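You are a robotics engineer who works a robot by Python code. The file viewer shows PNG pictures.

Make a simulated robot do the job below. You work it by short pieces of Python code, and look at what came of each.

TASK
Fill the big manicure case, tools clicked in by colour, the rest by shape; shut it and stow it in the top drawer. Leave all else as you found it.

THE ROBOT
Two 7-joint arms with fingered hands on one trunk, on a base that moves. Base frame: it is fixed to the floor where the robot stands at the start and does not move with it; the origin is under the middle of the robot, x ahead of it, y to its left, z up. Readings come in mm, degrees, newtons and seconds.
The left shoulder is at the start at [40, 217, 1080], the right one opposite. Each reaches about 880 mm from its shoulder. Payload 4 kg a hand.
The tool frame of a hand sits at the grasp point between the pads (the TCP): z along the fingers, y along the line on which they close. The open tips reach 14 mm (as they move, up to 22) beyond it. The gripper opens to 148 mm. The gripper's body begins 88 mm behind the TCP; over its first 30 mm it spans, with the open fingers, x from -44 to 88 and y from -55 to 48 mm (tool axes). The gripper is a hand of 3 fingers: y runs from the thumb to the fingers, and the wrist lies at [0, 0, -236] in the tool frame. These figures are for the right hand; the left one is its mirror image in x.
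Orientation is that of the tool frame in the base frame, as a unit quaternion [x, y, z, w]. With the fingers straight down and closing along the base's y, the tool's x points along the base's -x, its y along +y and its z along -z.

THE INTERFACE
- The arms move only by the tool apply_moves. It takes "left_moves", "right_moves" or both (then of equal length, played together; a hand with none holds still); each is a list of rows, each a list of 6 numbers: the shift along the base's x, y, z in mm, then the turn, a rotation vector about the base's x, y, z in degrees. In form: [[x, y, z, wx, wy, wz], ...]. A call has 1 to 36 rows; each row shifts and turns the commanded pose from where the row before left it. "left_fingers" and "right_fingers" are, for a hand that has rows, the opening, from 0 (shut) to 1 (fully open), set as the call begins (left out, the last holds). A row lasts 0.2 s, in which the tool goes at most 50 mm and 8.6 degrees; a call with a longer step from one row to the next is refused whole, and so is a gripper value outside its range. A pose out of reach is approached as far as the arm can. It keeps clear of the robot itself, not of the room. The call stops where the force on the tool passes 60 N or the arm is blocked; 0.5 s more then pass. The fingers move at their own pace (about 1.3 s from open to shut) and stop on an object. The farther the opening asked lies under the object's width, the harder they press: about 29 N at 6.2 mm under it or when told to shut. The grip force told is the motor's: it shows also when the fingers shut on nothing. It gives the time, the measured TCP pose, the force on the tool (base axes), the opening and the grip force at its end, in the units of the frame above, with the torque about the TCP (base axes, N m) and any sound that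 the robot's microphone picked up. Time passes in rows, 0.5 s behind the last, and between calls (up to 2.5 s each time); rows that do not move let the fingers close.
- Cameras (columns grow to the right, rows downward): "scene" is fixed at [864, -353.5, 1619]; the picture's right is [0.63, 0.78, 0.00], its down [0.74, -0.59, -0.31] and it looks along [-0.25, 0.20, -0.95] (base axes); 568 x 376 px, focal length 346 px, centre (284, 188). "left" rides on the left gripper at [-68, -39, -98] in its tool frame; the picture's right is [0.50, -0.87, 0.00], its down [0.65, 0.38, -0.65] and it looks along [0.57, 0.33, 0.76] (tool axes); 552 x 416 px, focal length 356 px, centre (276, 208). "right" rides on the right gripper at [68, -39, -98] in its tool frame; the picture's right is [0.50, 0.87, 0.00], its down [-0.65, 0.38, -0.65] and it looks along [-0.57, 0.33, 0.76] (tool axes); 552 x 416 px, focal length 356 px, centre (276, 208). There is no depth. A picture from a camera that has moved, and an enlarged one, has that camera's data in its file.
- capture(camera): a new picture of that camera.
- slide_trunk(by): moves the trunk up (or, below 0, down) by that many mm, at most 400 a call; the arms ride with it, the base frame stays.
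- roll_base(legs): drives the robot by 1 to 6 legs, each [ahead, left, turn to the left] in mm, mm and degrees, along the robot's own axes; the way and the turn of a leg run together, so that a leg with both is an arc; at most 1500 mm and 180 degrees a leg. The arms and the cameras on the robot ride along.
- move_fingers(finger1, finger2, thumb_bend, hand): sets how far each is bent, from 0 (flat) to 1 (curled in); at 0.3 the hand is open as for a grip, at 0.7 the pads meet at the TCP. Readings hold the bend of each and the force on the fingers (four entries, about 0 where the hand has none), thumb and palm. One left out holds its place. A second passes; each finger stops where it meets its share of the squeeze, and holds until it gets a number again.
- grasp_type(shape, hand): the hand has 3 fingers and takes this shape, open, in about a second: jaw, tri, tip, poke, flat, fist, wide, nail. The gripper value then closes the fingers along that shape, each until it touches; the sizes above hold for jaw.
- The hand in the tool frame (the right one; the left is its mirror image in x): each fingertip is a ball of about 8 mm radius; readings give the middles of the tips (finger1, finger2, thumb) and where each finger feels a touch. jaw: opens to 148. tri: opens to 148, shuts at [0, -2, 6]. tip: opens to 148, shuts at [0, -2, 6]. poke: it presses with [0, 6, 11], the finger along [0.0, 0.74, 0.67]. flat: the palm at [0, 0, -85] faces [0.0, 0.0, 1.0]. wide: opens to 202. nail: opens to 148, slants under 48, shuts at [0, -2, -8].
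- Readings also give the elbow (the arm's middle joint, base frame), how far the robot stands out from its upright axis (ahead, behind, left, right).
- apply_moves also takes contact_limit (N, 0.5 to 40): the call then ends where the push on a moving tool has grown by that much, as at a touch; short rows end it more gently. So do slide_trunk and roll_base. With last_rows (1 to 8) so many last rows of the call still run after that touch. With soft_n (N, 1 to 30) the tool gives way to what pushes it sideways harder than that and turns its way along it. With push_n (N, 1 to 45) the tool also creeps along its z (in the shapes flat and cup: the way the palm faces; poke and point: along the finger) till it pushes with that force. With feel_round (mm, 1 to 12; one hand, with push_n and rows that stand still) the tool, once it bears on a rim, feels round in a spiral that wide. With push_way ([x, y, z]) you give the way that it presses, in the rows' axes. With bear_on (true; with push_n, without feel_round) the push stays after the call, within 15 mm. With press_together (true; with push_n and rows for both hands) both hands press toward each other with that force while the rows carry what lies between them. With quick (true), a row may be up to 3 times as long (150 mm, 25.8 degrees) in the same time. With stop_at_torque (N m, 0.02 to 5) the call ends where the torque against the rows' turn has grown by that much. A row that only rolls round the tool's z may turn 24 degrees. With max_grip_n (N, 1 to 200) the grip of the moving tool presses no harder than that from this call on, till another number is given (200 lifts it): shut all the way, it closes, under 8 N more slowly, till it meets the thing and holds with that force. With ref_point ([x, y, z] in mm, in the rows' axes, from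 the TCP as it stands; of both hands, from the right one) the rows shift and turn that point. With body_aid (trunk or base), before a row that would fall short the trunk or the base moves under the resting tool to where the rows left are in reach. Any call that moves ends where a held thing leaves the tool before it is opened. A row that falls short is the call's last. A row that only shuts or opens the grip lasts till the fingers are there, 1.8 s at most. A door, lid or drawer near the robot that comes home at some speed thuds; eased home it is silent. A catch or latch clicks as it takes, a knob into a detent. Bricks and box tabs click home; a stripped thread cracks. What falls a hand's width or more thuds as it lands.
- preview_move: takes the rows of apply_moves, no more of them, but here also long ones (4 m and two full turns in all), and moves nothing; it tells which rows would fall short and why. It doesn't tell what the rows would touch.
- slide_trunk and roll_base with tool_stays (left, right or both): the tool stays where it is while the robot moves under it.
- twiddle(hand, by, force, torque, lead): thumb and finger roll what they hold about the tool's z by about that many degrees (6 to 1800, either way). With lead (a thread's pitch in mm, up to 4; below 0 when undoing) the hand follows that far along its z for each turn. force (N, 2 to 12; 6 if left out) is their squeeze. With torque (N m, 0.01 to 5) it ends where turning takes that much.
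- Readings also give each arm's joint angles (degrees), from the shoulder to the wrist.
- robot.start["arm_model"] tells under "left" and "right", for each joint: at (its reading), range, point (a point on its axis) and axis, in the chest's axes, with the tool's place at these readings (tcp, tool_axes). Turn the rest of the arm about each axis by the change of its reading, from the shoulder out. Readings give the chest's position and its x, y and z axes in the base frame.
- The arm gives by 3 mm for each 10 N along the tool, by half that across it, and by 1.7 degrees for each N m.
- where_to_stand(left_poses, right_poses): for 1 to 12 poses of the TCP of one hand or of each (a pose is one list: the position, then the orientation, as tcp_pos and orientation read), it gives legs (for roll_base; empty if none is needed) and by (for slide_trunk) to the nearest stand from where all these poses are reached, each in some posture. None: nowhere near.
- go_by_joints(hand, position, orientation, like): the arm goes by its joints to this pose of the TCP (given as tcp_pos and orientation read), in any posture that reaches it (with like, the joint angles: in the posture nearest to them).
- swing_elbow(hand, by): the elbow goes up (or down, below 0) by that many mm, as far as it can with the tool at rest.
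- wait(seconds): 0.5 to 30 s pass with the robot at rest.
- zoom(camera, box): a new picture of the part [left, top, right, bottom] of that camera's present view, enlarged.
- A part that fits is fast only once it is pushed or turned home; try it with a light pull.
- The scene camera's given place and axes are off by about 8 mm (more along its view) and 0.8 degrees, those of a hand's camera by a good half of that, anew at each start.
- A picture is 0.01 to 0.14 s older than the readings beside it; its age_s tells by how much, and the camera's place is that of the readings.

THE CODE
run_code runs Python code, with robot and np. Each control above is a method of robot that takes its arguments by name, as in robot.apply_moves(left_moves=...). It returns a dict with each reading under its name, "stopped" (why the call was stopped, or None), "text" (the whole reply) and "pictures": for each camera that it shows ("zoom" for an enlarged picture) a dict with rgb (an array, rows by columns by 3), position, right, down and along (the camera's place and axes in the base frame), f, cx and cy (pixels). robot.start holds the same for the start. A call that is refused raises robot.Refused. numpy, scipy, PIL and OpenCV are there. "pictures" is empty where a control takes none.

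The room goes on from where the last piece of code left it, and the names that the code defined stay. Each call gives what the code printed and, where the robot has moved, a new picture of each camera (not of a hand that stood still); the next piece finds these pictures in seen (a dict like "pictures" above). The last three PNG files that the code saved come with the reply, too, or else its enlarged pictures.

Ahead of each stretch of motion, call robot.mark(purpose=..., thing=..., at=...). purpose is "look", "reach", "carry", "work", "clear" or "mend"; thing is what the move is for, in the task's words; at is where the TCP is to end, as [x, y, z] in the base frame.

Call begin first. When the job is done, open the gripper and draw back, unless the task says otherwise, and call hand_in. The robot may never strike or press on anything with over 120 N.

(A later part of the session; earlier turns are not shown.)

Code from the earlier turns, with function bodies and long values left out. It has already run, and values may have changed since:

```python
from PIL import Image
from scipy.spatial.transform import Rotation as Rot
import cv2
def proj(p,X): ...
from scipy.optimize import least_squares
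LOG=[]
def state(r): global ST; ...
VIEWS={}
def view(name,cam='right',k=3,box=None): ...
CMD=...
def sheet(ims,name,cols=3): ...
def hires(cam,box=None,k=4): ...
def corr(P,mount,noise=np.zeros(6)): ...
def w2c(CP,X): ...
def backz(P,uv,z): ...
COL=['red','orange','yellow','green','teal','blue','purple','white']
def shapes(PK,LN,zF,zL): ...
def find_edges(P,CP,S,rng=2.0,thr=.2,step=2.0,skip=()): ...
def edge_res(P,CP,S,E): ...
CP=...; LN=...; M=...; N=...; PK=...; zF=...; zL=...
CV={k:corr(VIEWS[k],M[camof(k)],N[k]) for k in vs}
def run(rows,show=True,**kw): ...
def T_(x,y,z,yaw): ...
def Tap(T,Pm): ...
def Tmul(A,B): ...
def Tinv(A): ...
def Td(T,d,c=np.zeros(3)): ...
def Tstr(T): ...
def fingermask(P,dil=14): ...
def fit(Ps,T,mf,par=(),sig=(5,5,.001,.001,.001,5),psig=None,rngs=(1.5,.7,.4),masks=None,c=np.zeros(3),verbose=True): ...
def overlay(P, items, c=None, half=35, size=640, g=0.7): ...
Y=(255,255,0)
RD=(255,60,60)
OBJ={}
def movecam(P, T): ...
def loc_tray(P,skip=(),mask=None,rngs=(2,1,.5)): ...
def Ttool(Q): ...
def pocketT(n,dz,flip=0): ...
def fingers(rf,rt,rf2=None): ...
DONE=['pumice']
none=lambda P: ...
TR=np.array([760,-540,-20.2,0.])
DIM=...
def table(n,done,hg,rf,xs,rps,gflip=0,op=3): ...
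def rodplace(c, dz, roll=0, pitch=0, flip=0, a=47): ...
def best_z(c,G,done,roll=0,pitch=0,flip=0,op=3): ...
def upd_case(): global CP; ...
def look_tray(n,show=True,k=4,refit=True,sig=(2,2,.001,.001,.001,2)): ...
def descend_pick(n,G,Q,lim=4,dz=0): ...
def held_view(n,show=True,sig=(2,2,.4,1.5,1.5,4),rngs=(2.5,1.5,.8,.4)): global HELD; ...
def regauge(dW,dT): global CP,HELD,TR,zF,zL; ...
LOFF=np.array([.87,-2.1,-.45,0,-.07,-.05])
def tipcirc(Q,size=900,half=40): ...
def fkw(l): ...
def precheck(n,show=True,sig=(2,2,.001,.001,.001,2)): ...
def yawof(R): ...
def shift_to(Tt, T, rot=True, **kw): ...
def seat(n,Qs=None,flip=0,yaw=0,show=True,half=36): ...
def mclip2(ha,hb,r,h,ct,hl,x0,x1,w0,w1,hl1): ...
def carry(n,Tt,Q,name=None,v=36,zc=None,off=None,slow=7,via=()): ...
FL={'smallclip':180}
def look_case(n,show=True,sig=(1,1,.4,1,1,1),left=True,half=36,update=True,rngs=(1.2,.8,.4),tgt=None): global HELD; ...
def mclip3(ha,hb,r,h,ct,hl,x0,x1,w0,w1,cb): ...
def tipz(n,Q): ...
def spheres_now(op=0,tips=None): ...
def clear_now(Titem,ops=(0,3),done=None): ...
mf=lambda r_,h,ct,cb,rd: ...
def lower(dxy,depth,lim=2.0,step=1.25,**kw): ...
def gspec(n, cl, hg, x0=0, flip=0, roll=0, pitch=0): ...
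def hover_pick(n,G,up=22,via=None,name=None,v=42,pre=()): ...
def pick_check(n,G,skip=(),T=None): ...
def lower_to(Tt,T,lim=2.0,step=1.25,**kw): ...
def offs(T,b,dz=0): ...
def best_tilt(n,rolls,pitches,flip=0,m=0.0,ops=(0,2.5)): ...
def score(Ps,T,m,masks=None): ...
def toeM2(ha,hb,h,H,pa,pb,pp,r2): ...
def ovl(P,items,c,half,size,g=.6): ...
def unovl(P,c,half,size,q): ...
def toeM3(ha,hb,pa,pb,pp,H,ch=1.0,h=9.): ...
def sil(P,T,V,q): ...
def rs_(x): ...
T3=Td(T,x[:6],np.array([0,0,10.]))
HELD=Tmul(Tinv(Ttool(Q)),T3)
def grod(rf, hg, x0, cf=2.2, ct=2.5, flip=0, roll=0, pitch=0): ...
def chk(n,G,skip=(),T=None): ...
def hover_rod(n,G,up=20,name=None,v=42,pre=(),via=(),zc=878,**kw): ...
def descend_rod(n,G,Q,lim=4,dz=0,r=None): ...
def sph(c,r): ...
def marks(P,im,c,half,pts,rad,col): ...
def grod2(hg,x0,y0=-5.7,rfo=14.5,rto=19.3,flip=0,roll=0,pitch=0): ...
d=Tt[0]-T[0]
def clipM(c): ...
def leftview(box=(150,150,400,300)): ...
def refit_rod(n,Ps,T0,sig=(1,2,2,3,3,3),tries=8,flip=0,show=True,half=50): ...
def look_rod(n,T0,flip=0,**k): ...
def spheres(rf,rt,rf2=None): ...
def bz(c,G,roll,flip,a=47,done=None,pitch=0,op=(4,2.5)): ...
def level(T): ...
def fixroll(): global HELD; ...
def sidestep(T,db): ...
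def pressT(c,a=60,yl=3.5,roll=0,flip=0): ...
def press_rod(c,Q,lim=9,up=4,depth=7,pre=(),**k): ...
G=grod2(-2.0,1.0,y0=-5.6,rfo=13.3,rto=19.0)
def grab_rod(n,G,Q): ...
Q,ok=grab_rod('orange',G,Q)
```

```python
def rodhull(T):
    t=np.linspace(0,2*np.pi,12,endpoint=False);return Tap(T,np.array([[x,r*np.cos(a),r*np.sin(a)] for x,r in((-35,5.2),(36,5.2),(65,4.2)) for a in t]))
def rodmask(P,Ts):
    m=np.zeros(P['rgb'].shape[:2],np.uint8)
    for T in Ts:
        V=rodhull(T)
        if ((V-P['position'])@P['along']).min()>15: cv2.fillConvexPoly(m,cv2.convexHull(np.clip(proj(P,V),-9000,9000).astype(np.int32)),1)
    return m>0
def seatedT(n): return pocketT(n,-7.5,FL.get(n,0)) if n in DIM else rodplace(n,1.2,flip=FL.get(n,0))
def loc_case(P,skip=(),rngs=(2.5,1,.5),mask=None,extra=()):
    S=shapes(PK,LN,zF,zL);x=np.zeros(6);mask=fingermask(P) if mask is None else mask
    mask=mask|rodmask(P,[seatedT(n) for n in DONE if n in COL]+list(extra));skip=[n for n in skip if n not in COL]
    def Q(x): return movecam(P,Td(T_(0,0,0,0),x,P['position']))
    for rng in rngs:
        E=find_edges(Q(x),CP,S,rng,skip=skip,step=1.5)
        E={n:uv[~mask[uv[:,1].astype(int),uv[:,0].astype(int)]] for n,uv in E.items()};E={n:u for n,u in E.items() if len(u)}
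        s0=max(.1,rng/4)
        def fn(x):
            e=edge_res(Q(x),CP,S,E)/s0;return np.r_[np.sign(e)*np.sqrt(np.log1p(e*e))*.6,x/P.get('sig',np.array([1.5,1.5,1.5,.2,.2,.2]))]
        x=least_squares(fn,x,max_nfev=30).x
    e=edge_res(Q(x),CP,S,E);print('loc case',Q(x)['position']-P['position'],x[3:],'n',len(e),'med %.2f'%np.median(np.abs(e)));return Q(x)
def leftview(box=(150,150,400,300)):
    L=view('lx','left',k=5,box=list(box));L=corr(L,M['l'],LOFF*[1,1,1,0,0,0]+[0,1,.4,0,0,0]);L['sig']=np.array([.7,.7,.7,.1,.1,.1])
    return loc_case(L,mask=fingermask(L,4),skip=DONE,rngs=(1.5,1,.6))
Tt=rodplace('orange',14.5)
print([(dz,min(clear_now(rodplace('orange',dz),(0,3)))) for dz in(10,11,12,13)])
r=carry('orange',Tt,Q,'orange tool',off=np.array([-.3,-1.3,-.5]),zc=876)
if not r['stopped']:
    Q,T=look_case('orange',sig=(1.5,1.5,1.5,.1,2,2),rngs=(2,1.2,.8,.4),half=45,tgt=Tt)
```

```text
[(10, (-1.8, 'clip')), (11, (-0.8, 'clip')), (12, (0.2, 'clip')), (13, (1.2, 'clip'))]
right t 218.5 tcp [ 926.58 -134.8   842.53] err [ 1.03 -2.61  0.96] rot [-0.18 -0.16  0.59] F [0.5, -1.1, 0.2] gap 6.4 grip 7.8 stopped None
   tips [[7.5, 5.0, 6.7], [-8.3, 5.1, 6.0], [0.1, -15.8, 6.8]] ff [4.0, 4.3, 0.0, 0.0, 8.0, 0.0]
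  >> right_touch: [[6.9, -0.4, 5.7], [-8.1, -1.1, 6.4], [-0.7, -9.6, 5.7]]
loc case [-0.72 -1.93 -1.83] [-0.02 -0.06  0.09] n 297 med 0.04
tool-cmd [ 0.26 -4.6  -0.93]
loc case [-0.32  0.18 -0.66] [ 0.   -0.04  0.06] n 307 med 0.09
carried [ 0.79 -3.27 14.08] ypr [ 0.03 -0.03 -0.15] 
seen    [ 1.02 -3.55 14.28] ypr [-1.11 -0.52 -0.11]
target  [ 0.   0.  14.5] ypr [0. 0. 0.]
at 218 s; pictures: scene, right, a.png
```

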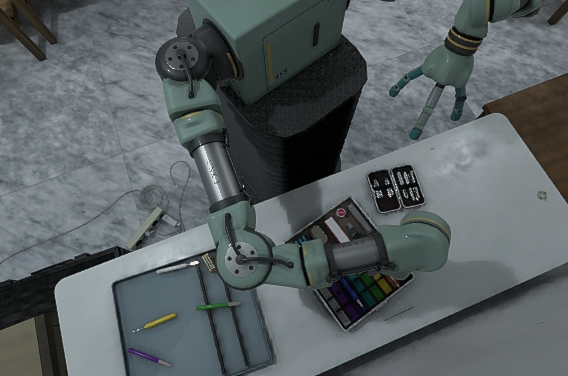

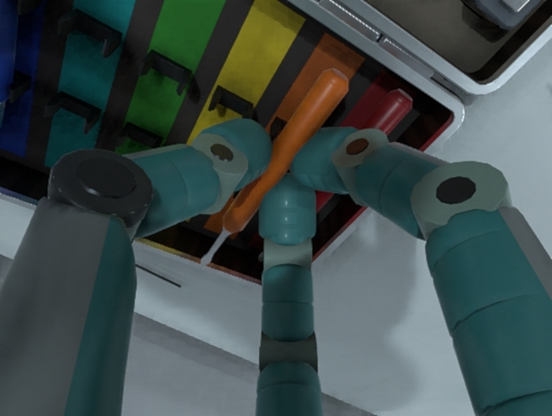

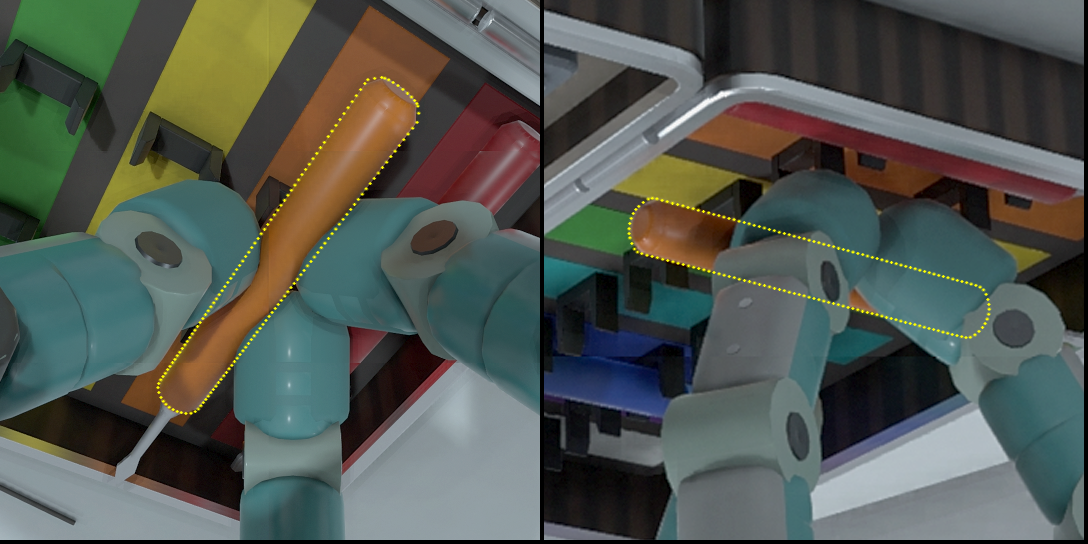

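```python
def set_rod(n,T,dz=11.2,roll=0,flip=0,db=0,rel=(13.5,18.3),tol=1.6):
    Tt=sidestep(rodplace(n,dz,roll,flip=flip),db);lower_to(Tt,T,lim=1.5,step=1.0)
    Q,T=look_case(n,sig=(1,1,1,.1,2,2),rngs=(1.2,.8,.4),half=45,tgt=Tt,show=False)
    d=Tmul(Tinv(rodplace(n,dz,flip=flip)),T);ends=Tap(d,np.array([[-2,0,0],[28,0,0.]]));print('at the clips',ends.round(1).tolist())
    if np.abs(ends[:,1]-db*(1 if flip==0 else -1)).max()>tol or ends[:,2].max()>2.2: return Q,T,False
    robot.mark(purpose='work',thing=n+' tool',at=CMD['right'][0].tolist());fingers(*rel)
    Q,T=look_rod(n,rodplace(n,1.2,flip=flip),flip=flip,sig=(1,2,3,.1,3,3),tries=6);return Q,T,True
Q,T,ok=set_rod('orange',T)
```

```text
lower [-0.83  3.62 -3.08  0.15  0.51  1.11]
right t 219.6 tcp [ 923.91 -130.51  837.73] err [-0.81 -1.94 -0.76] rot [-0.49  0.32  0.43] F [-0.5, -0.3, -0.5] gap 6.4 grip 7.9 stopped None
   tips [[7.5, 5.0, 6.7], [-8.3, 5.1, 6.0], [0.1, -15.8, 6.8]] ff [3.8, 4.3, 0.0, 0.1, 8.0, 0.0]
  >> right_touch: [[6.8, -0.2, 6.4], [-7.5, -0.7, 6.2], [0.8, -8.3, 5.7]]
loc case [ 1.07 -2.58  0.11] [-0.06  0.07 -0.01] n 271 med 0.04
tool-cmd [ 0.37 -4.41 -0.53]
loc case [-0.37  0.25 -0.48] [-0.01 -0.05  0.06] n 296 med 0.08
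carried [ 0.07  0.19 11.62] ypr [-0.06  0.32 -0.29] 
seen    [ 0.18  0.19 11.63] ypr [ 0.02  0.48 -0.3 ]
target  [ 0.   0.  11.2] ypr [0. 0. 0.]
at the clips [[-1.8, 0.2, 0.4], [28.2, 0.2, 0.2]]
right t 221.1 tcp [ 924.03 -130.37  837.52] err [-0.69 -1.8  -0.97] rot [-0.5   0.31  0.41] F [-0.04, 0.03, 0.37] gap 12.8 grip 0.1 stopped None
   tips [[11.2, 6.6, 5.8], [-12.4, 6.7, 6.0], [0.0, -17.0, 5.2]] ff [0.1, 0.1, 0.1, 0.1, 0.4, 0.1]
  >> right_touch: [-, -, [4.8, -22.2, 14.0]]
loc case [ 1.15 -2.54  0.07] [-0.06  0.04 -0.03] n 319 med 0.04
loc case [-0.41  0.37 -0.53] [ 0.   -0.05  0.06] n 279 med 0.08
208 [ 0.06 -0.17  0.12] ypr [ 0.91 -2.13  0.08]
206 [ 0.08 -0.16  0.07] ypr [ 0.85 -2.1   0.25]
at 221 s; pictures: scene, right, a.png
```

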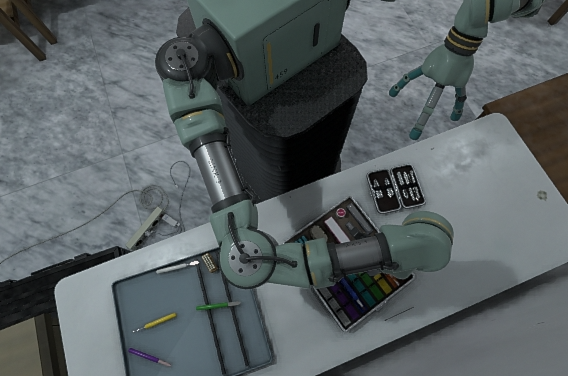

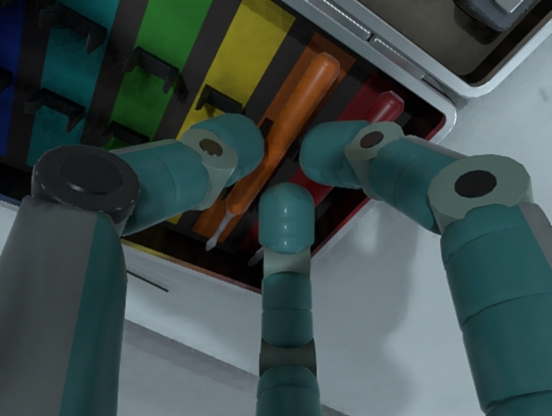

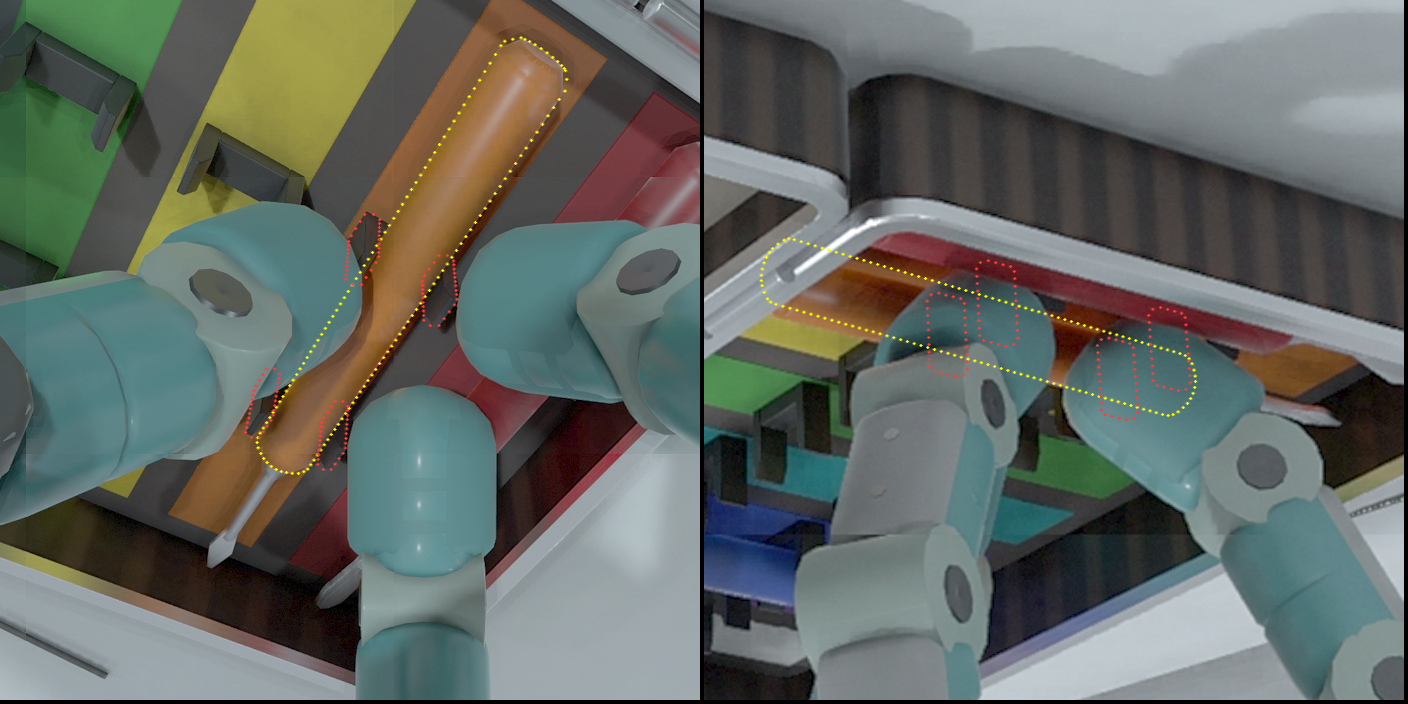

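```python
r=press_rod('orange',Q,up=6)
Q,T=look_rod('orange',rodplace('orange',1),sig=(1,1,2,.1,3,3),tries=4,show=False)
Image.fromarray(overlay(Q,[(T,OBJ['orange']['m'],Y)],Tap(T,[12,0,0]),55,600)).save('a.png')
```

```text
right t 223.9 tcp [ 935.73 -138.16  842.62] err [0. 0. 0.] rot [0.02 0.41 0.74] F [0.1, 1.1, 2.0] gap 0.0 grip 8.1 stopped stopped in row 11 (right hand): the force on the tool changed by as much as was asked; the commanded pose now lies on the row's line, as far along as the tool got
   tips [[6.0, 3.3, 5.9], [-6.2, 3.4, 6.1], [-0.1, -7.3, 5.9]] ff [0.0, 0.1, 0.0, 0.1, 0.0, 0.1]
  >> heard: snap
  >> stopped in row 11 (right hand): the force on the tool changed by as much as was asked; the commanded pose now lies on the row's line, as far along as the tool got
loc case [ 0.8  -2.91 -1.92] [-0.03  0.03  0.07] n 288 med 0.04
loc case [-0.21  0.35 -0.72] [ 0.02 -0.07  0.06] n 312 med 0.08
205 [-1.02 -0.29  1.17] ypr [ 1.63  0.08 -0.01]
203 [-0.98 -0.3   1.18] ypr [1.65 0.13 0.01]
at 224 s; pictures: scene, right, a.png
```

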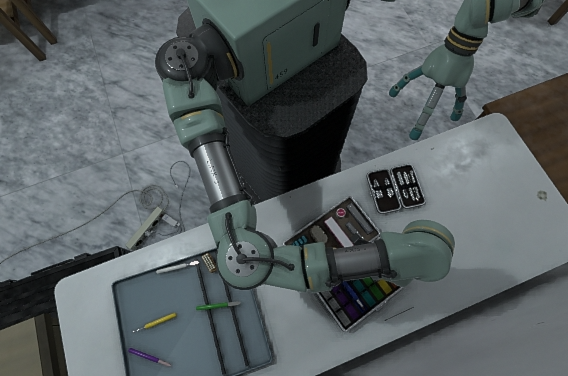

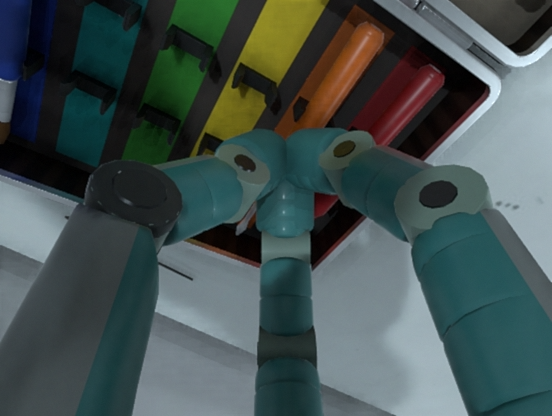

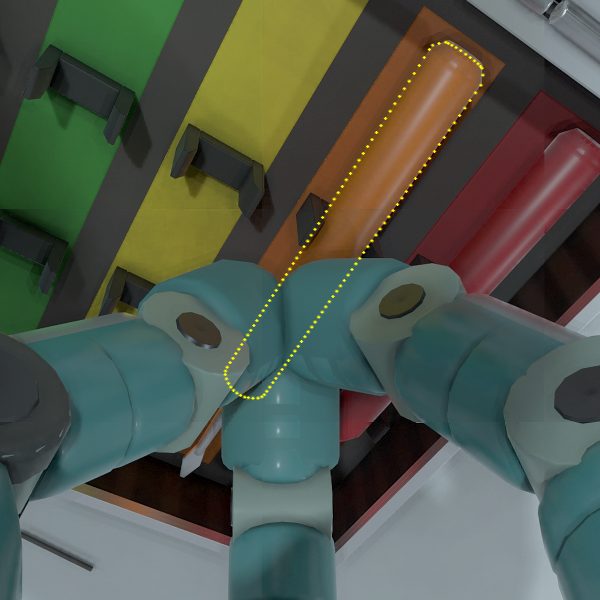

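```python
DONE.append('orange');OBJ['orange']['on']=0
OFF=np.array([0.6,-1.9,0.8])
OBJ['green']['T']=level(OBJ['green']['T'])
G=grod2(-2.0,12.0,y0=-5.6,rfo=13.3,rto=19.0);chk('green',G)
hover_rod('green',G,up=15,right_fingers=float(2*(13.3-8)/148),zc=876)
fingers(G[3],G[4])
upd_case();Q=look_tray('green');CV['t10']=Q
```

```text
green yaw 58 [ 9.6 16.  13.3 19. ] open [(0.6, 'rail35'), (0.6, 'rail85'), (3.9, 'floor')] shut [(3.1, 'rail35'), (3.3, 'rail85'), (3.9, 'floor')]
right t 228.0 tcp [ 763.61 -479.35  843.8 ] err [-0.47 -3.95 -3.62] rot [-0.15  0.02  0.48] F [-0.4, 0.4, 0.4] gap 9.7 grip 0.0 stopped None
   tips [[12.0, 7.0, 4.9], [-11.2, 6.3, 6.3], [-0.4, -13.0, 6.5]] ff [0.0, 0.0, 0.0, 0.0, 0.0, 0.0]
right t 228.9 tcp [ 763.92 -478.94  844.  ] err [-0.15 -3.54 -3.42] rot [-0.15  0.01  0.48] F [0.18, -0.04, 0.15] gap 13.3 grip 0.1 stopped None
   tips [[12.0, 7.0, 4.9], [-11.2, 6.3, 6.3], [-0.5, -18.6, 5.7]] ff [0.1, 0.1, 0.1, 0.1, 0.1, 0.1]
case [ 872.75 -193.05   -3.82] moved [ 0.01  0.   -0.  ] n 578 med 0.05
loc tray [1.39 0.37 0.76] [ 0.01 -0.04  0.07]
tool-cmd [ 1.26 -3.18 -2.66]
fit [ 763.06 -490.46  828.99] ypr [58.18 -0.18  0.  ] d [-0.04 -0.02  0.    0.   -0.    0.09] par [] n 137 med 0.02
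at 229 s; pictures: scene, right, a.png
```

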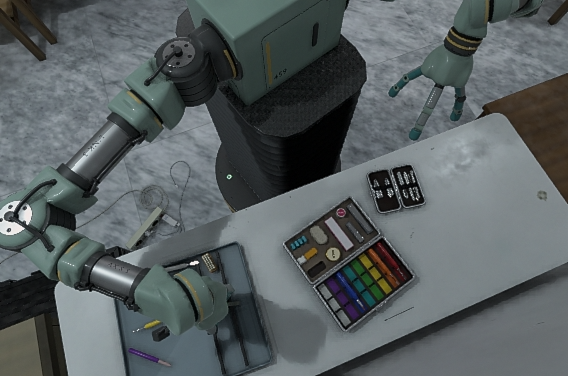

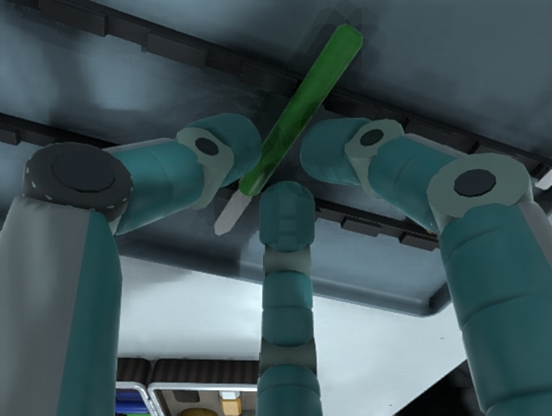

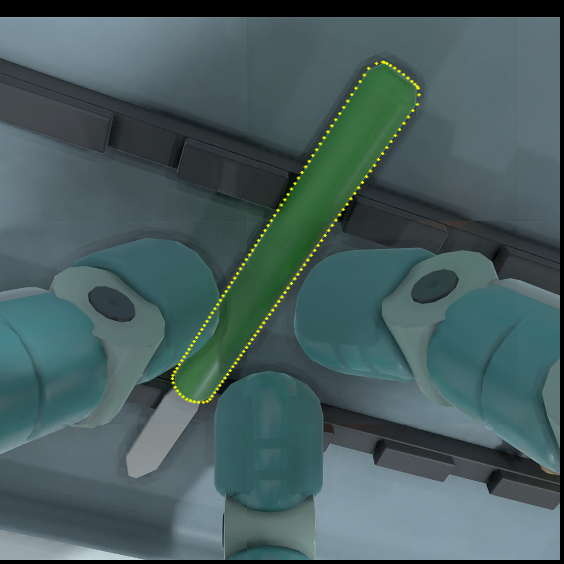

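```python
Q,ok=grab_rod('green',G,Q)
```

```text
right t 230.2 tcp [ 763.07 -476.94  834.54] err [-0.29 -2.8  -1.34] rot [ 0.   -0.18  0.19] F [0.4, -0.4, 0.4] gap 13.4 grip 0.1 stopped None
   tips [[12.0, 7.0, 4.9], [-11.2, 6.3, 6.3], [-0.5, -18.6, 5.7]] ff [0.1, 0.1, 0.1, 0.0, 0.1, 0.0]
loc tray [-0.33  1.14 -0.36] [-0.02  0.01  0.04]
fit [ 762.11 -488.93  828.99] ypr [58.58 -0.18  0.  ] d [-0.95  1.53  0.    0.   -0.    0.4 ] par [] n 119 med 0.03
tool-cmd [-0.57 -1.62 -1.67] tips in thing [[-0.3, 13.4, 0.2], [22.9, 12.4, -1.1], [11.9, -12.3, -0.5]]
height off [ 0.22 -1.07 -0.47]
at 230 s; pictures: scene, right, 2550_zoom.png, 2551_zoom.png, 2552_zoom.png
```

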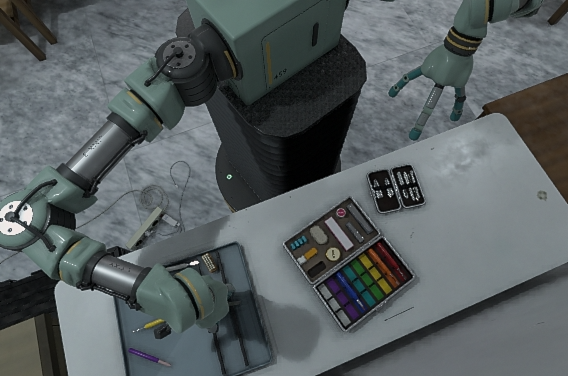

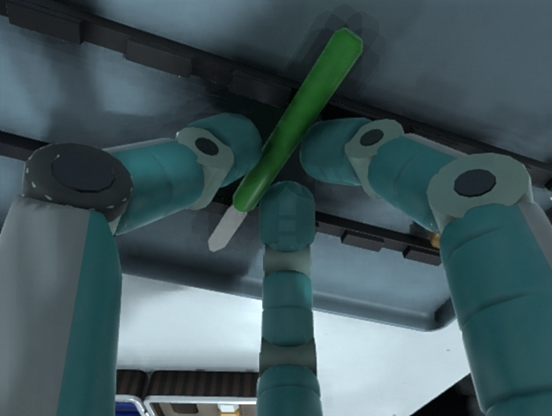

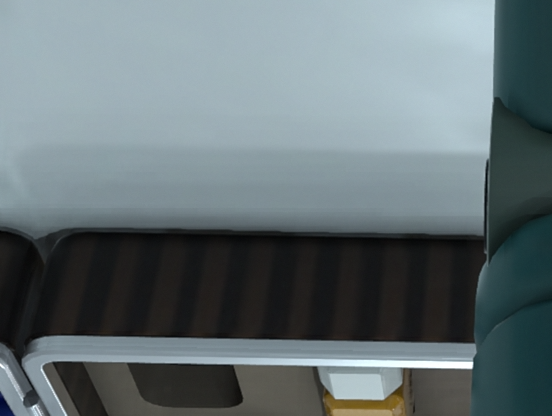

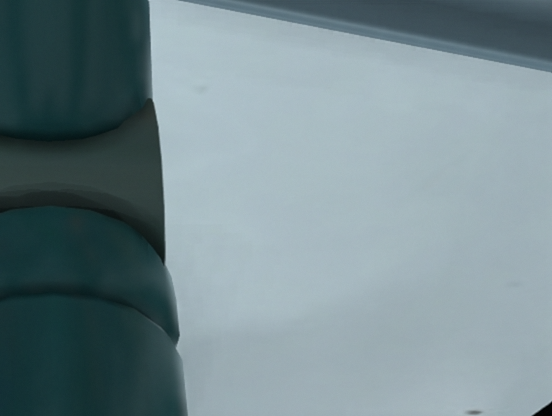

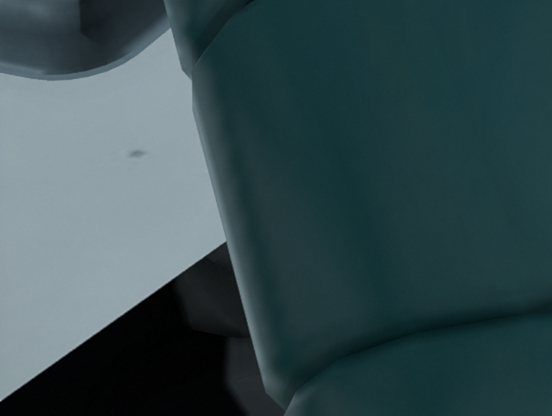

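```python
OBJ['green']['T']=(np.array([763.06,-490.46,828.99]),Rot.from_euler('ZYX',[58.18,-.18,0],degrees=True))
run({'right':[[0,0,-1.2,0,0,0],[0,0,-.8,0,0,0]]},contact_limit=3)
Q=look_tray('green',refit=False);print(Tap(Tinv(OBJ['green']['T']),Tap(Ttool(Q),np.array(ST['right_fingertips']))).round(1).tolist())
```

```text
right t 230.9 tcp [ 763.91 -477.14  831.71] err [ 0.54 -3.   -2.17] rot [ 0.06 -0.17  0.36] F [0.1, -0.1, 0.2] gap 13.4 grip 0.1 stopped None
   tips [[12.0, 7.0, 4.9], [-11.2, 6.3, 6.3], [-0.5, -18.6, 5.7]] ff [0.1, 0.0, 0.0, 0.0, 0.1, 0.1]
loc tray [0.54 0.22 1.19] [ 0.07 -0.1   0.22]
tool-cmd [ 1.18 -2.9  -1.07]
fit [ 762.82 -490.72  828.99] ypr [58.48 -0.18  0.  ] d [-0.24 -0.26  0.    0.   -0.    0.3 ] par [] n 118 med 0.02
[[0.2, 12.9, -1.1], [23.4, 12.1, -2.5], [12.6, -12.8, -1.9]]
at 231 s; pictures: scene, a.png
```

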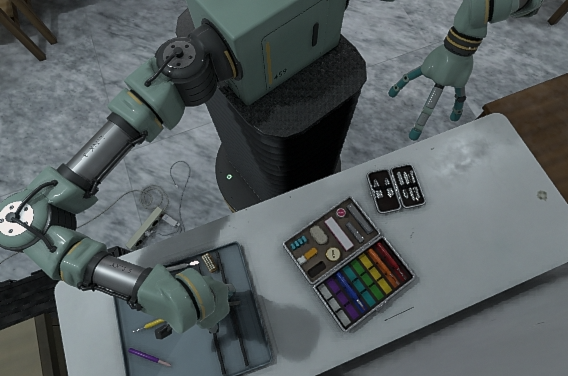

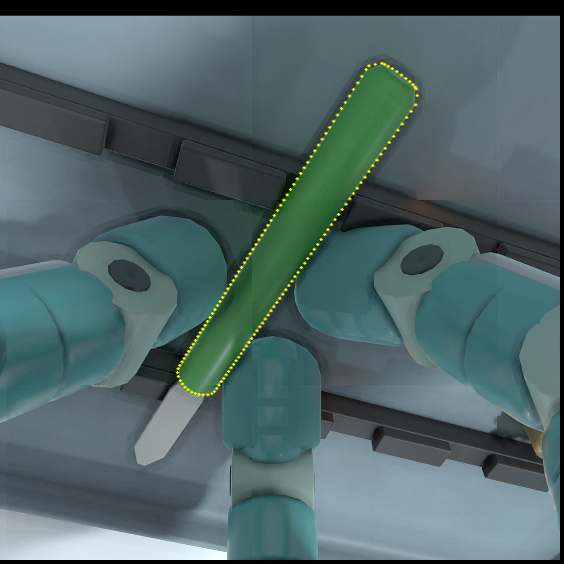

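```python
def held_from(n,Q0,sig=(2,2,.6,.1,1.,4),rngs=(2.5,1.5,.8,.4),show=True):
    global HELD
    P=view('g',k=4);Q=dict(P)
    for k in('position','right','down','along'): Q[k]=Q0[k]
    o=OBJ[n];mk=fingermask(Q) if n not in('toe','teal') else none(Q)
    T,_=fit([Q],o['T'],lambda:o['m'],masks=[mk],sig=sig,rngs=rngs,c=np.array([0,0,10. if n in DIM else 0]))
    HELD=Tmul(Tinv(Ttool(Q)),T)
    if n in COL: fixroll()
    print('in tool',Tstr(HELD),'tips in thing',Tap(Tinv(HELD),np.array(ST['right_fingertips'])).round(1).tolist())
    if show: sheet([overlay(Q,[(T,o['m'],Y)],Tap(T,[0,0,8]),48,560)],'a.png',1)
    return Q
fingers(6.3,12.3)
Q=held_from('green',Q)
```

```text
right t 232.1 tcp [ 764.05 -477.14  831.92] err [ 0.69 -3.   -1.97] rot [ 0.06 -0.19  0.36] F [0.1, -0.09, 0.71] gap 7.3 grip 5.4 stopped None
   tips [[9.1, 5.6, 6.9], [-9.3, 6.5, 7.3], [0.1, -14.4, 7.3]] ff [2.8, 2.6, 0.1, 0.0, 5.7, 0.0]
  >> right_touch: [[9.3, -0.1, 6.5], [-8.7, 0.5, 7.7], [-0.2, -8.8, 7.3]]
fit [ 761.39 -489.87  829.29] ypr [58.82 -0.24 -0.09] d [-1.67  0.59  0.3   0.   -0.11  0.64] par [] n 104 med 0.02
in tool [12.57 -4.15  3.45] ypr [ 179.09   -0.12 -180.  ] tips in thing [[3.6, 9.7, -3.4], [22.0, 10.3, -3.8], [12.3, -10.5, -3.8]]
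at 232 s; pictures: scene, right, a.png
```

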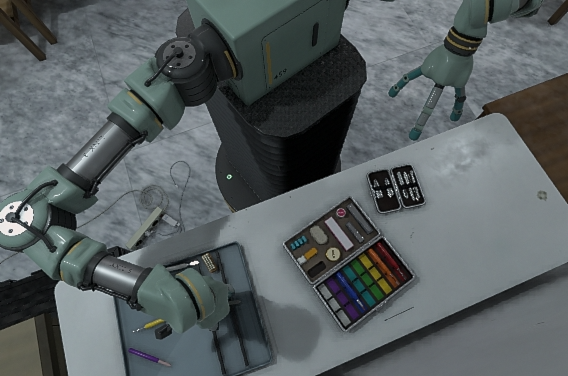

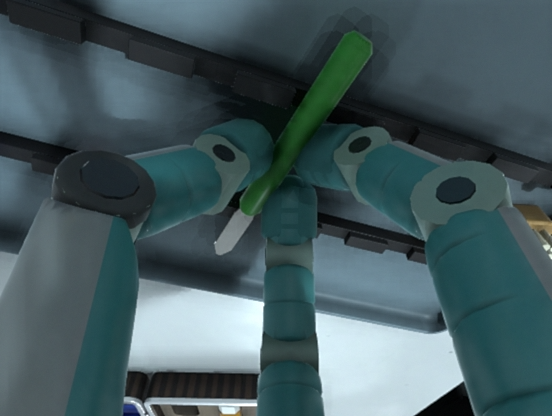

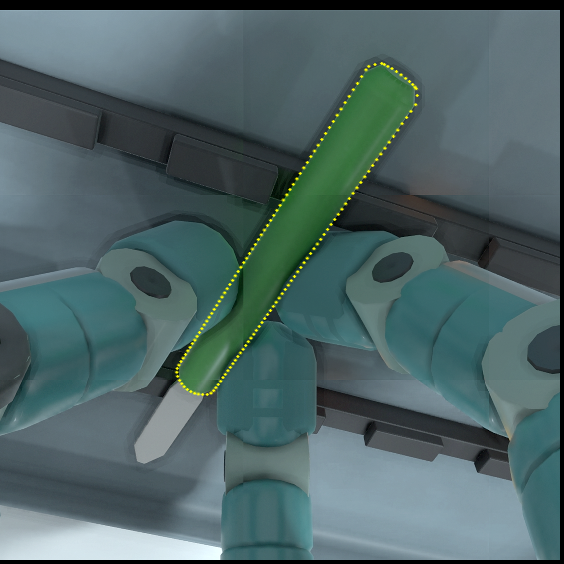

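```python
HELD=(HELD[0]+[0,0,1.3],HELD[1])
Tt=rodplace('green',15)
print([(dz,min(clear_now(rodplace('green',dz),(0,3)))) for dz in(10,11,12,13)])
r=carry('green',Tt,Q,'green tool',off=np.array([0,-3,-1.]),zc=876)
if not r['stopped']:
    Q,T=look_case('green',sig=(1.5,1.5,1.5,.1,2,2),rngs=(2,1.2,.8,.4),half=45,tgt=Tt)
```

```text
[(10, (-2.1, 'clip')), (11, (-1.1, 'clip')), (12, (-0.2, 'clip')), (13, (0.8, 'clip'))]
right t 233.4 tcp [ 781.7  -445.84  873.3 ] err [0. 0. 0.] rot [0. 0. 0.] F [0.1, 0.1, -0.1] gap 3.5 grip 0.2 stopped stopped in row 5 (right hand): the held thing left the tool; the commanded pose is now the measured one
   tips [[7.4, 4.0, 6.3], [-6.9, 4.2, 6.0], [-0.7, -12.8, 6.0]] ff [0.0, 0.0, 0.1, 0.0, 0.0, 0.0]
  >> stopped in row 5 (right hand): the held thing left the tool; the commanded pose is now the measured one
at 233 s; pictures: scene, right
```

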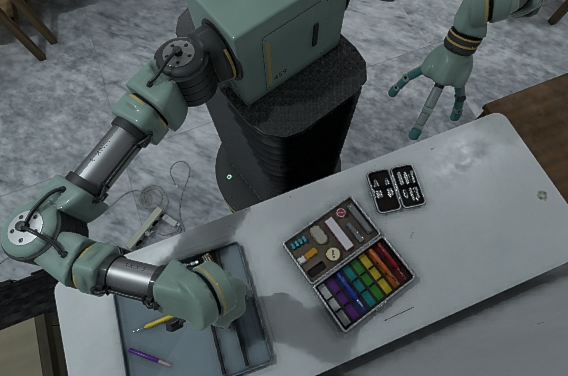

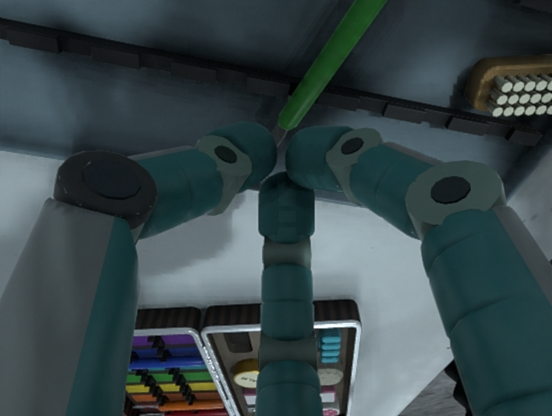

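```python
OBJ['green']['on']=1
P=view('t',k=4);Q=loc_tray(corr(P,M['r']),skip=['green']);Q=loc_case(Q,skip=DONE)
o=OBJ['green'];T,_=fit([Q],o['T'],lambda:o['m'],masks=[fingermask(Q)],sig=(5,5,.01,.01,.01,5),rngs=(5,3,1.5,.8,.4));print(Tstr(o['T']))
Ps=corr(hires('scene',[100,230,290,376],5),M['s'],N['s'])
sheet([overlay(Q,[(T,o['m'],Y),(o['T'],o['m'],RD)],Tap(T,[15,0,0]),70,700),overlay(Ps,[(T,o['m'],Y)],Tap(T,[15,0,0]),70,700)],'a.png',2)
Image.fromarray(overlay(VIEWS['g'] | {k:CV['t10'][k] for k in ()},[],np.array(VIEWS['g']['tcp'])-[0,0,5],35,800,.5)).save('b.png')
print(LOG[-1]['text'][-300:])
```

```text
loc tray [1.09 1.21 0.28] [ 0.05 -0.06  0.07]
loc case [ 1.11  0.74 -2.25] [-0.33 -0.24 -0.23] n 145 med 0.12
fit [ 757.17 -486.    828.99] ypr [50.06 -0.18 -0.  ] d [-5.89  4.46  0.   -0.    0.   -8.12] par [] n 43 med 0.01
[ 763.06 -490.46  828.99] ypr [58.18 -0.18  0.  ]
, y, heading: [376.7, -28.4, 0.1]
stands out: [453.0, 276.0, 551.0, 632.0]
chest position: [382.8, -31.1, 1081.9]
chest axes: [[1.0, 0.0005, -0.003], [-0.0005, 1.0, 0.0012], [0.003, -0.0012, 1.0]]
stopped in row 5 (right hand): the held thing left the tool; the commanded pose is now the measured one
at 233 s; pictures: a.png, b.png
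```

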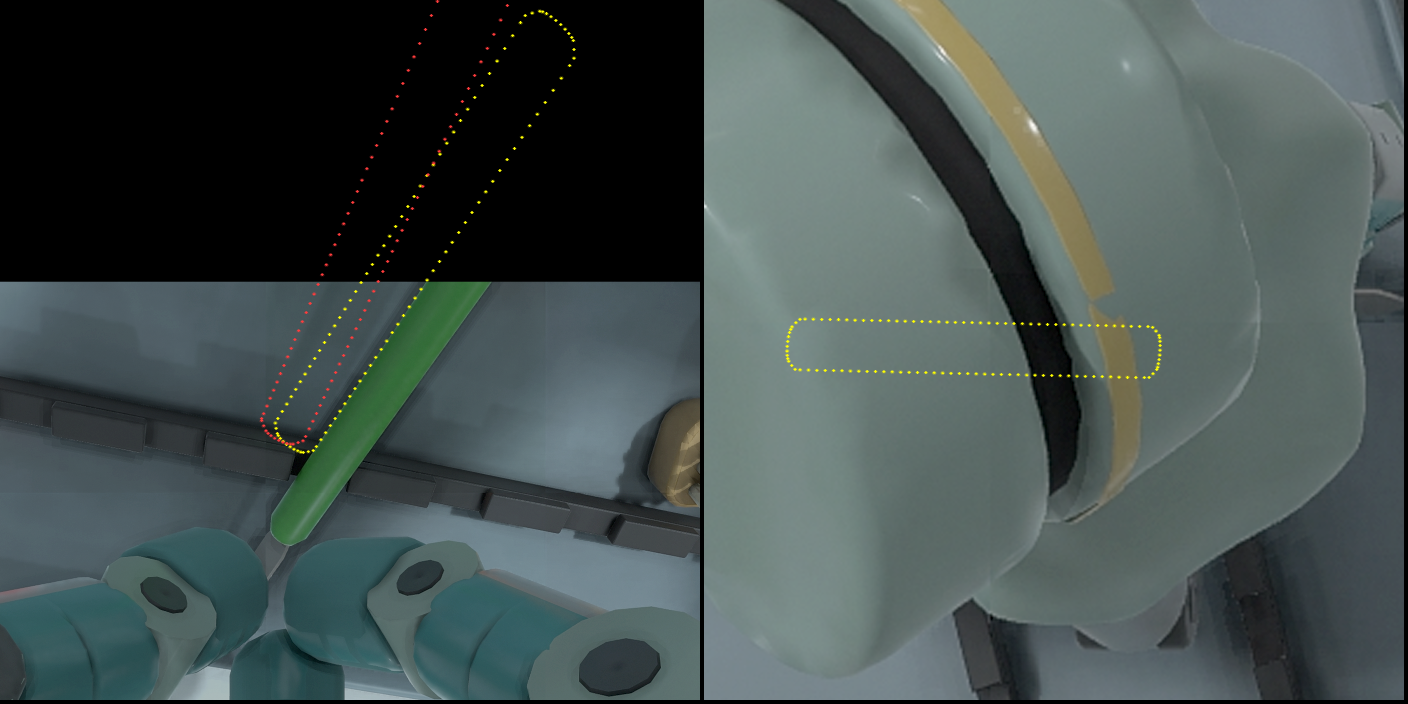

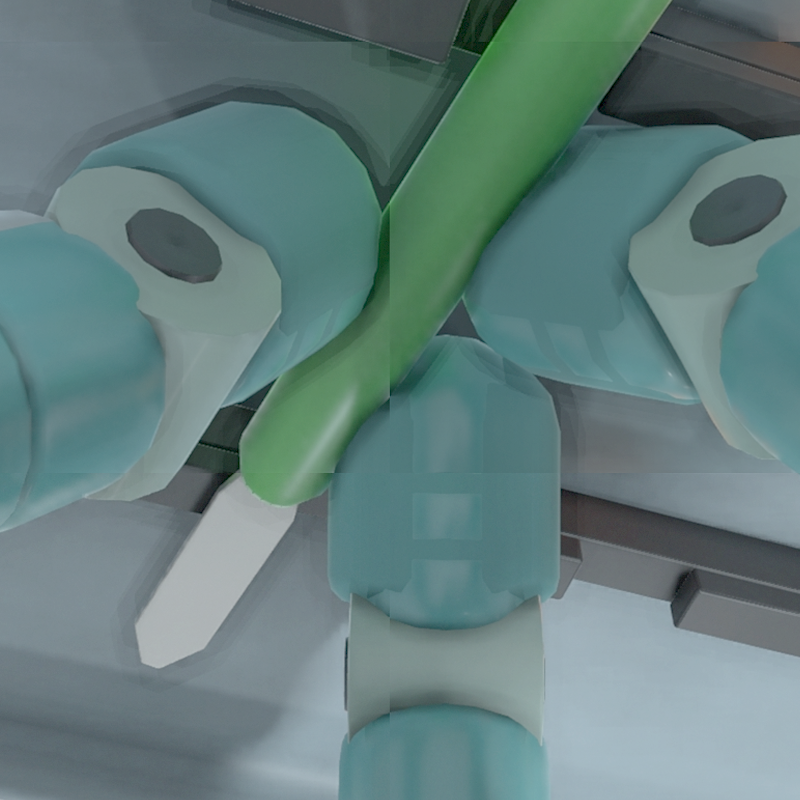

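```python
Q=loc_tray(corr(P,M['r']),skip=['green'])
c_=Tap(T,[15,0,0]);Qc=loc_case(Q,skip=DONE)
pe=backz(Q,unovl(Qc,c_,70,700,[(287,538)])[0],829);pm=backz(Q,unovl(Qc,c_,70,700,[(459,283)])[0],829);print(pe,pm,w2c(TR,np.array([pe,pm])))
d=(pe-pm)/np.linalg.norm(pe-pm);T1=T_(*(pe-d*32),np.degrees(np.arctan2(d[1],d[0])))
Lt=view('lt','left',k=6,box=[70,235,250,310]);Lt=corr(Lt,M['l'],LOFF*[1,1,1,0,0,0]+[0,1,.4,0,0,0])
Lt=loc_tray(Lt,skip=['green'],rngs=(4,2,1))
T2,_=fit([Q],T1,lambda:o['m'],masks=[fingermask(Q)],sig=(3,3,.01,.01,.01,5),rngs=(3,1.5,.8,.4))
T3,_=fit([Q,Lt],T2,lambda:o['m'],masks=[fingermask(Q),fingermask(Lt,3)],sig=(3,3,3,3,3,5),rngs=(2,1.5,.8,.4))
sheet([overlay(Q,[(T3,o['m'],Y)],Tap(T3,[15,0,0]),70,700),overlay(Lt,[(T3,o['m'],Y)]+[(OBJ[n]['T'],OBJ[n]['m'],RD) for n in('yellow','purple','teal','brush','white')],Tap(T3,[0,0,0]),110,700)],'a.png',2)
print(w2c(TR,Tap(T3,np.array([[-34,0,0],[0,0,0],[34,0,0],[63,0,0.]]))),Tap(T3,np.array([[-34,0,0],[34,0,0.]]))[:,2])
```

```text
loc tray [1.09 1.21 0.28] [ 0.05 -0.06  0.07]
loc case [ 1.11  0.74 -2.25] [-0.33 -0.24 -0.23] n 145 med 0.12
Traceback (most recent call last):
  File "code156", line 4, in <module>
    pe=backz(Q,unovl(Qc,c_,70,700,[(287,538)])[0],829);pm=backz(Q,unovl(Qc,c_,70,700,[(459,283)])[0],829);print(pe,pm,w2c(TR,np.array([pe,pm])))
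                                                                                                                      ~~~^^^^^^^^^^^^^^^^^^^^^^
  File "code20", line 20, in w2c
    def w2c(CP,X): return (np.atleast_2d(X)[:,:2]-CP[:2])@Rz2(CP[2])
                           ~~~~~~~~~~~~~~~~~~~~~~^~~~~~~
ValueError: operands could not be broadcast together with shapes (2,1,3) (2,)
at 233 s; pictures: none, as the robot has not moved
```

```python
pe=pe.ravel();pm=pm.ravel();print(pe,pm,w2c(TR,np.array([pe,pm])))
d=(pe-pm)/np.linalg.norm(pe-pm);T1=T_(*(pe-d*32),np.degrees(np.arctan2(d[1],d[0])))
Lt=view('lt','left',k=6,box=[70,235,250,310]);Lt=corr(Lt,M['l'],LOFF*[1,1,1,0,0,0]+[0,1,.4,0,0,0])
Lt=loc_tray(Lt,skip=['green'],rngs=(4,2,1))
T2,_=fit([Q],T1,lambda:o['m'],masks=[fingermask(Q)],sig=(3,3,.01,.01,.01,5),rngs=(3,1.5,.8,.4))
T3,_=fit([Q,Lt],T2,lambda:o['m'],masks=[fingermask(Q),fingermask(Lt,3)],sig=(3,3,3,3,3,5),rngs=(2,1.5,.8,.4))
sheet([overlay(Q,[(T3,o['m'],Y)],Tap(T3,[15,0,0]),70,700),overlay(Lt,[(T3,o['m'],Y)]+[(OBJ[n]['T'],OBJ[n]['m'],RD) for n in('yellow','purple','teal','brush','white')],Tap(T3,[0,0,0]),110,700)],'a.png',2)
print(w2c(TR,Tap(T3,np.array([[-34,0,0],[0,0,0],[34,0,0],[63,0,0.]]))),Tap(T3,np.array([[-34,0,0],[34,0,0.]]))[:,2])
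```

```text
[ 782.52 -439.69  829.  ] [ 746.91 -483.2   829.  ] [[-15.91 100.07]
 [-34.3   46.94]]
loc tray [ 0.49 -0.34  0.5 ] [ 0.08  0.   -0.05]
fit [ 761.19 -466.78  829.  ] ypr [49.68  0.    0.  ] d [-1.06 -2.32  0.   -0.    0.   -1.02] par [] n 120 med 0.05
fit [ 761.58 -466.76  829.89] ypr [50.58  2.84  0.74] d [ 0.39  0.03  0.89 -1.71  2.39  0.88] par [] n 269 med 0.05
[[-37.4   35.37]
 [-26.22  67.44]
 [-15.04  99.5 ]
 [ -5.51 126.85]] [831.58 828.21]
at 233 s; pictures: a.png
```

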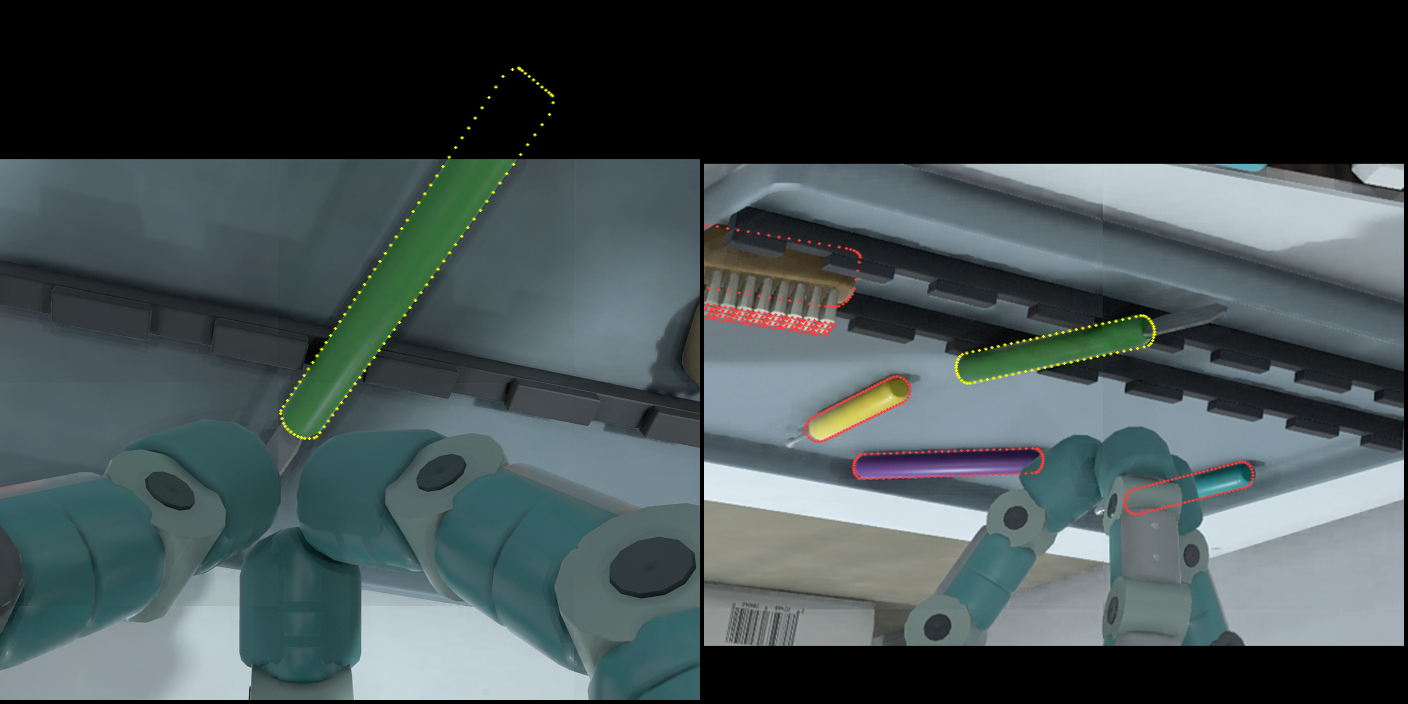

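```python
o['T']=level(T3)
def flat(T): return T_(*T[0],T[1].as_euler('ZYX',degrees=True)[0])
for x0 in(-12,-10,-8,-6,-4,-2): print(x0,end=' ');chk('green',grod2(-3.0,x0,y0=-5.6,rfo=13.3,rto=19.0))
```

```text
-12 green yaw 51 [ 9.6 16.  13.3 19. ] open [(2.0, 'rail35'), (0.5, 'rail85'), (3.8, 'rail35')] shut [(4.0, 'rail35'), (3.3, 'rail85'), (4.3, 'floor')]
-10 green yaw 51 [ 9.6 16.  13.3 19. ] open [(3.6, 'rail35'), (-1.0, 'rail85'), (4.2, 'floor')] shut [(4.7, 'floor'), (1.8, 'rail85'), (4.2, 'floor')]
-8 green yaw 51 [ 9.6 16.  13.3 19. ] open [(4.7, 'floor'), (-2.5, 'rail85'), (4.1, 'floor')] shut [(4.6, 'floor'), (0.4, 'rail85'), (4.1, 'floor')]
-6 green yaw 51 [ 9.6 16.  13.3 19. ] open [(4.6, 'floor'), (-3.7, 'rail85'), (4.0, 'floor')] shut [(4.5, 'floor'), (-1.1, 'rail85'), (4.0, 'floor')]
-4 green yaw 51 [ 9.6 16.  13.3 19. ] open [(4.5, 'floor'), (-5.4, 'rail85'), (3.9, 'floor')] shut [(4.4, 'floor'), (-2.6, 'rail85'), (3.9, 'floor')]
-2 green yaw 51 [ 9.6 16.  13.3 19. ] open [(4.4, 'floor'), (-6.4, 'rail85'), (3.8, 'floor')] shut [(4.3, 'floor'), (-3.8, 'rail85'), (3.8, 'floor')]
at 233 s; pictures: none, as the robot has not moved
```

```python
for rfo,rto,y0 in((13.3,19,-5.6),(11.5,20,-6.3)):
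  for x0 in(-4,-2,0,2): print(x0,end=' ');chk('green',grod2(-3.2,x0,y0=y0,rfo=rfo,rto=rto,flip=180))
G=grod2(-3.2,-1.5,y0=-6.0,rfo=12.3,rto=19.6,flip=180);Tt=Tmul(o['T'],G[0]);p0,R0=CMD['right'];print(yawof(R0),yawof(Tt[1]))
dv=Tt[0]-p0
r=robot.preview_move(right_moves=[[dv[0]/2,dv[1]/2,0,0,0,90],[dv[0]/2,dv[1]/2,0,0,0,89],[0,0,dv[2],0,0,0]]);print(r['text'])
print(ST["right joints allow a turn about the tool's z of"],ST['right_joint angles'])
```

```text
-4 green yaw -129 [ 9.6 16.  13.3 19. ] open [(1.1, 'rail85'), (1.1, 'rail35'), (3.7, 'floor')] shut [(3.1, 'rail85'), (3.9, 'rail35'), (3.7, 'floor')]
-2 green yaw -129 [ 9.6 16.  13.3 19. ] open [(-0.7, 'rail85'), (2.7, 'rail35'), (2.0, 'rail85')] shut [(1.5, 'rail85'), (4.1, 'floor'), (3.0, 'rail85')]
0 green yaw -129 [ 9.6 16.  13.3 19. ] open [(-2.3, 'rail85'), (4.0, 'rail35'), (0.1, 'rail85')] shut [(-0.2, 'rail85'), (4.0, 'floor'), (1.1, 'rail85')]
2 green yaw -129 [ 9.6 16.  13.3 19. ] open [(-3.8, 'rail85'), (4.0, 'floor'), (-1.7, 'rail85')] shut [(-1.8, 'rail85'), (3.9, 'floor'), (-0.8, 'rail85')]
-4 green yaw -129 [ 8.2 16.7 11.5 20. ] open [(2.3, 'rail85'), (2.4, 'rail35'), (3.7, 'floor')] shut [(3.3, 'floor'), (4.1, 'floor'), (3.7, 'floor')]
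-2 green yaw -129 [ 8.2 16.7 11.5 20. ] open [(0.6, 'rail85'), (3.7, 'rail35'), (1.9, 'rail85')] shut [(2.5, 'rail85'), (4.0, 'floor'), (3.0, 'rail85')]
0 green yaw -129 [ 8.2 16.7 11.5 20. ] open [(-1.1, 'rail85'), (4.1, 'floor'), (0.0, 'rail85')] shut [(0.9, 'rail85'), (3.9, 'floor'), (1.1, 'rail85')]
2 green yaw -129 [ 8.2 16.7 11.5 20. ] open [(-2.7, 'rail85'), (4.0, 'floor'), (-1.8, 'rail85')] shut [(-0.8, 'rail85'), (3.8, 'floor'), (-0.8, 'rail85')]
51.40104432880882 -129.41898715682902
every row is in reach
right fingertips at the last pose, as now bent (base frame): [[771.0, -470.0, 825.0], [762.0, -481.0, 825.0], [753.0, -465.0, 825.0]]
[140.0, -210.0] [91.2, 75.3, -85.9, 113.6, -126.4, 115.9, 38.3]
at 233 s; pictures: scene
```

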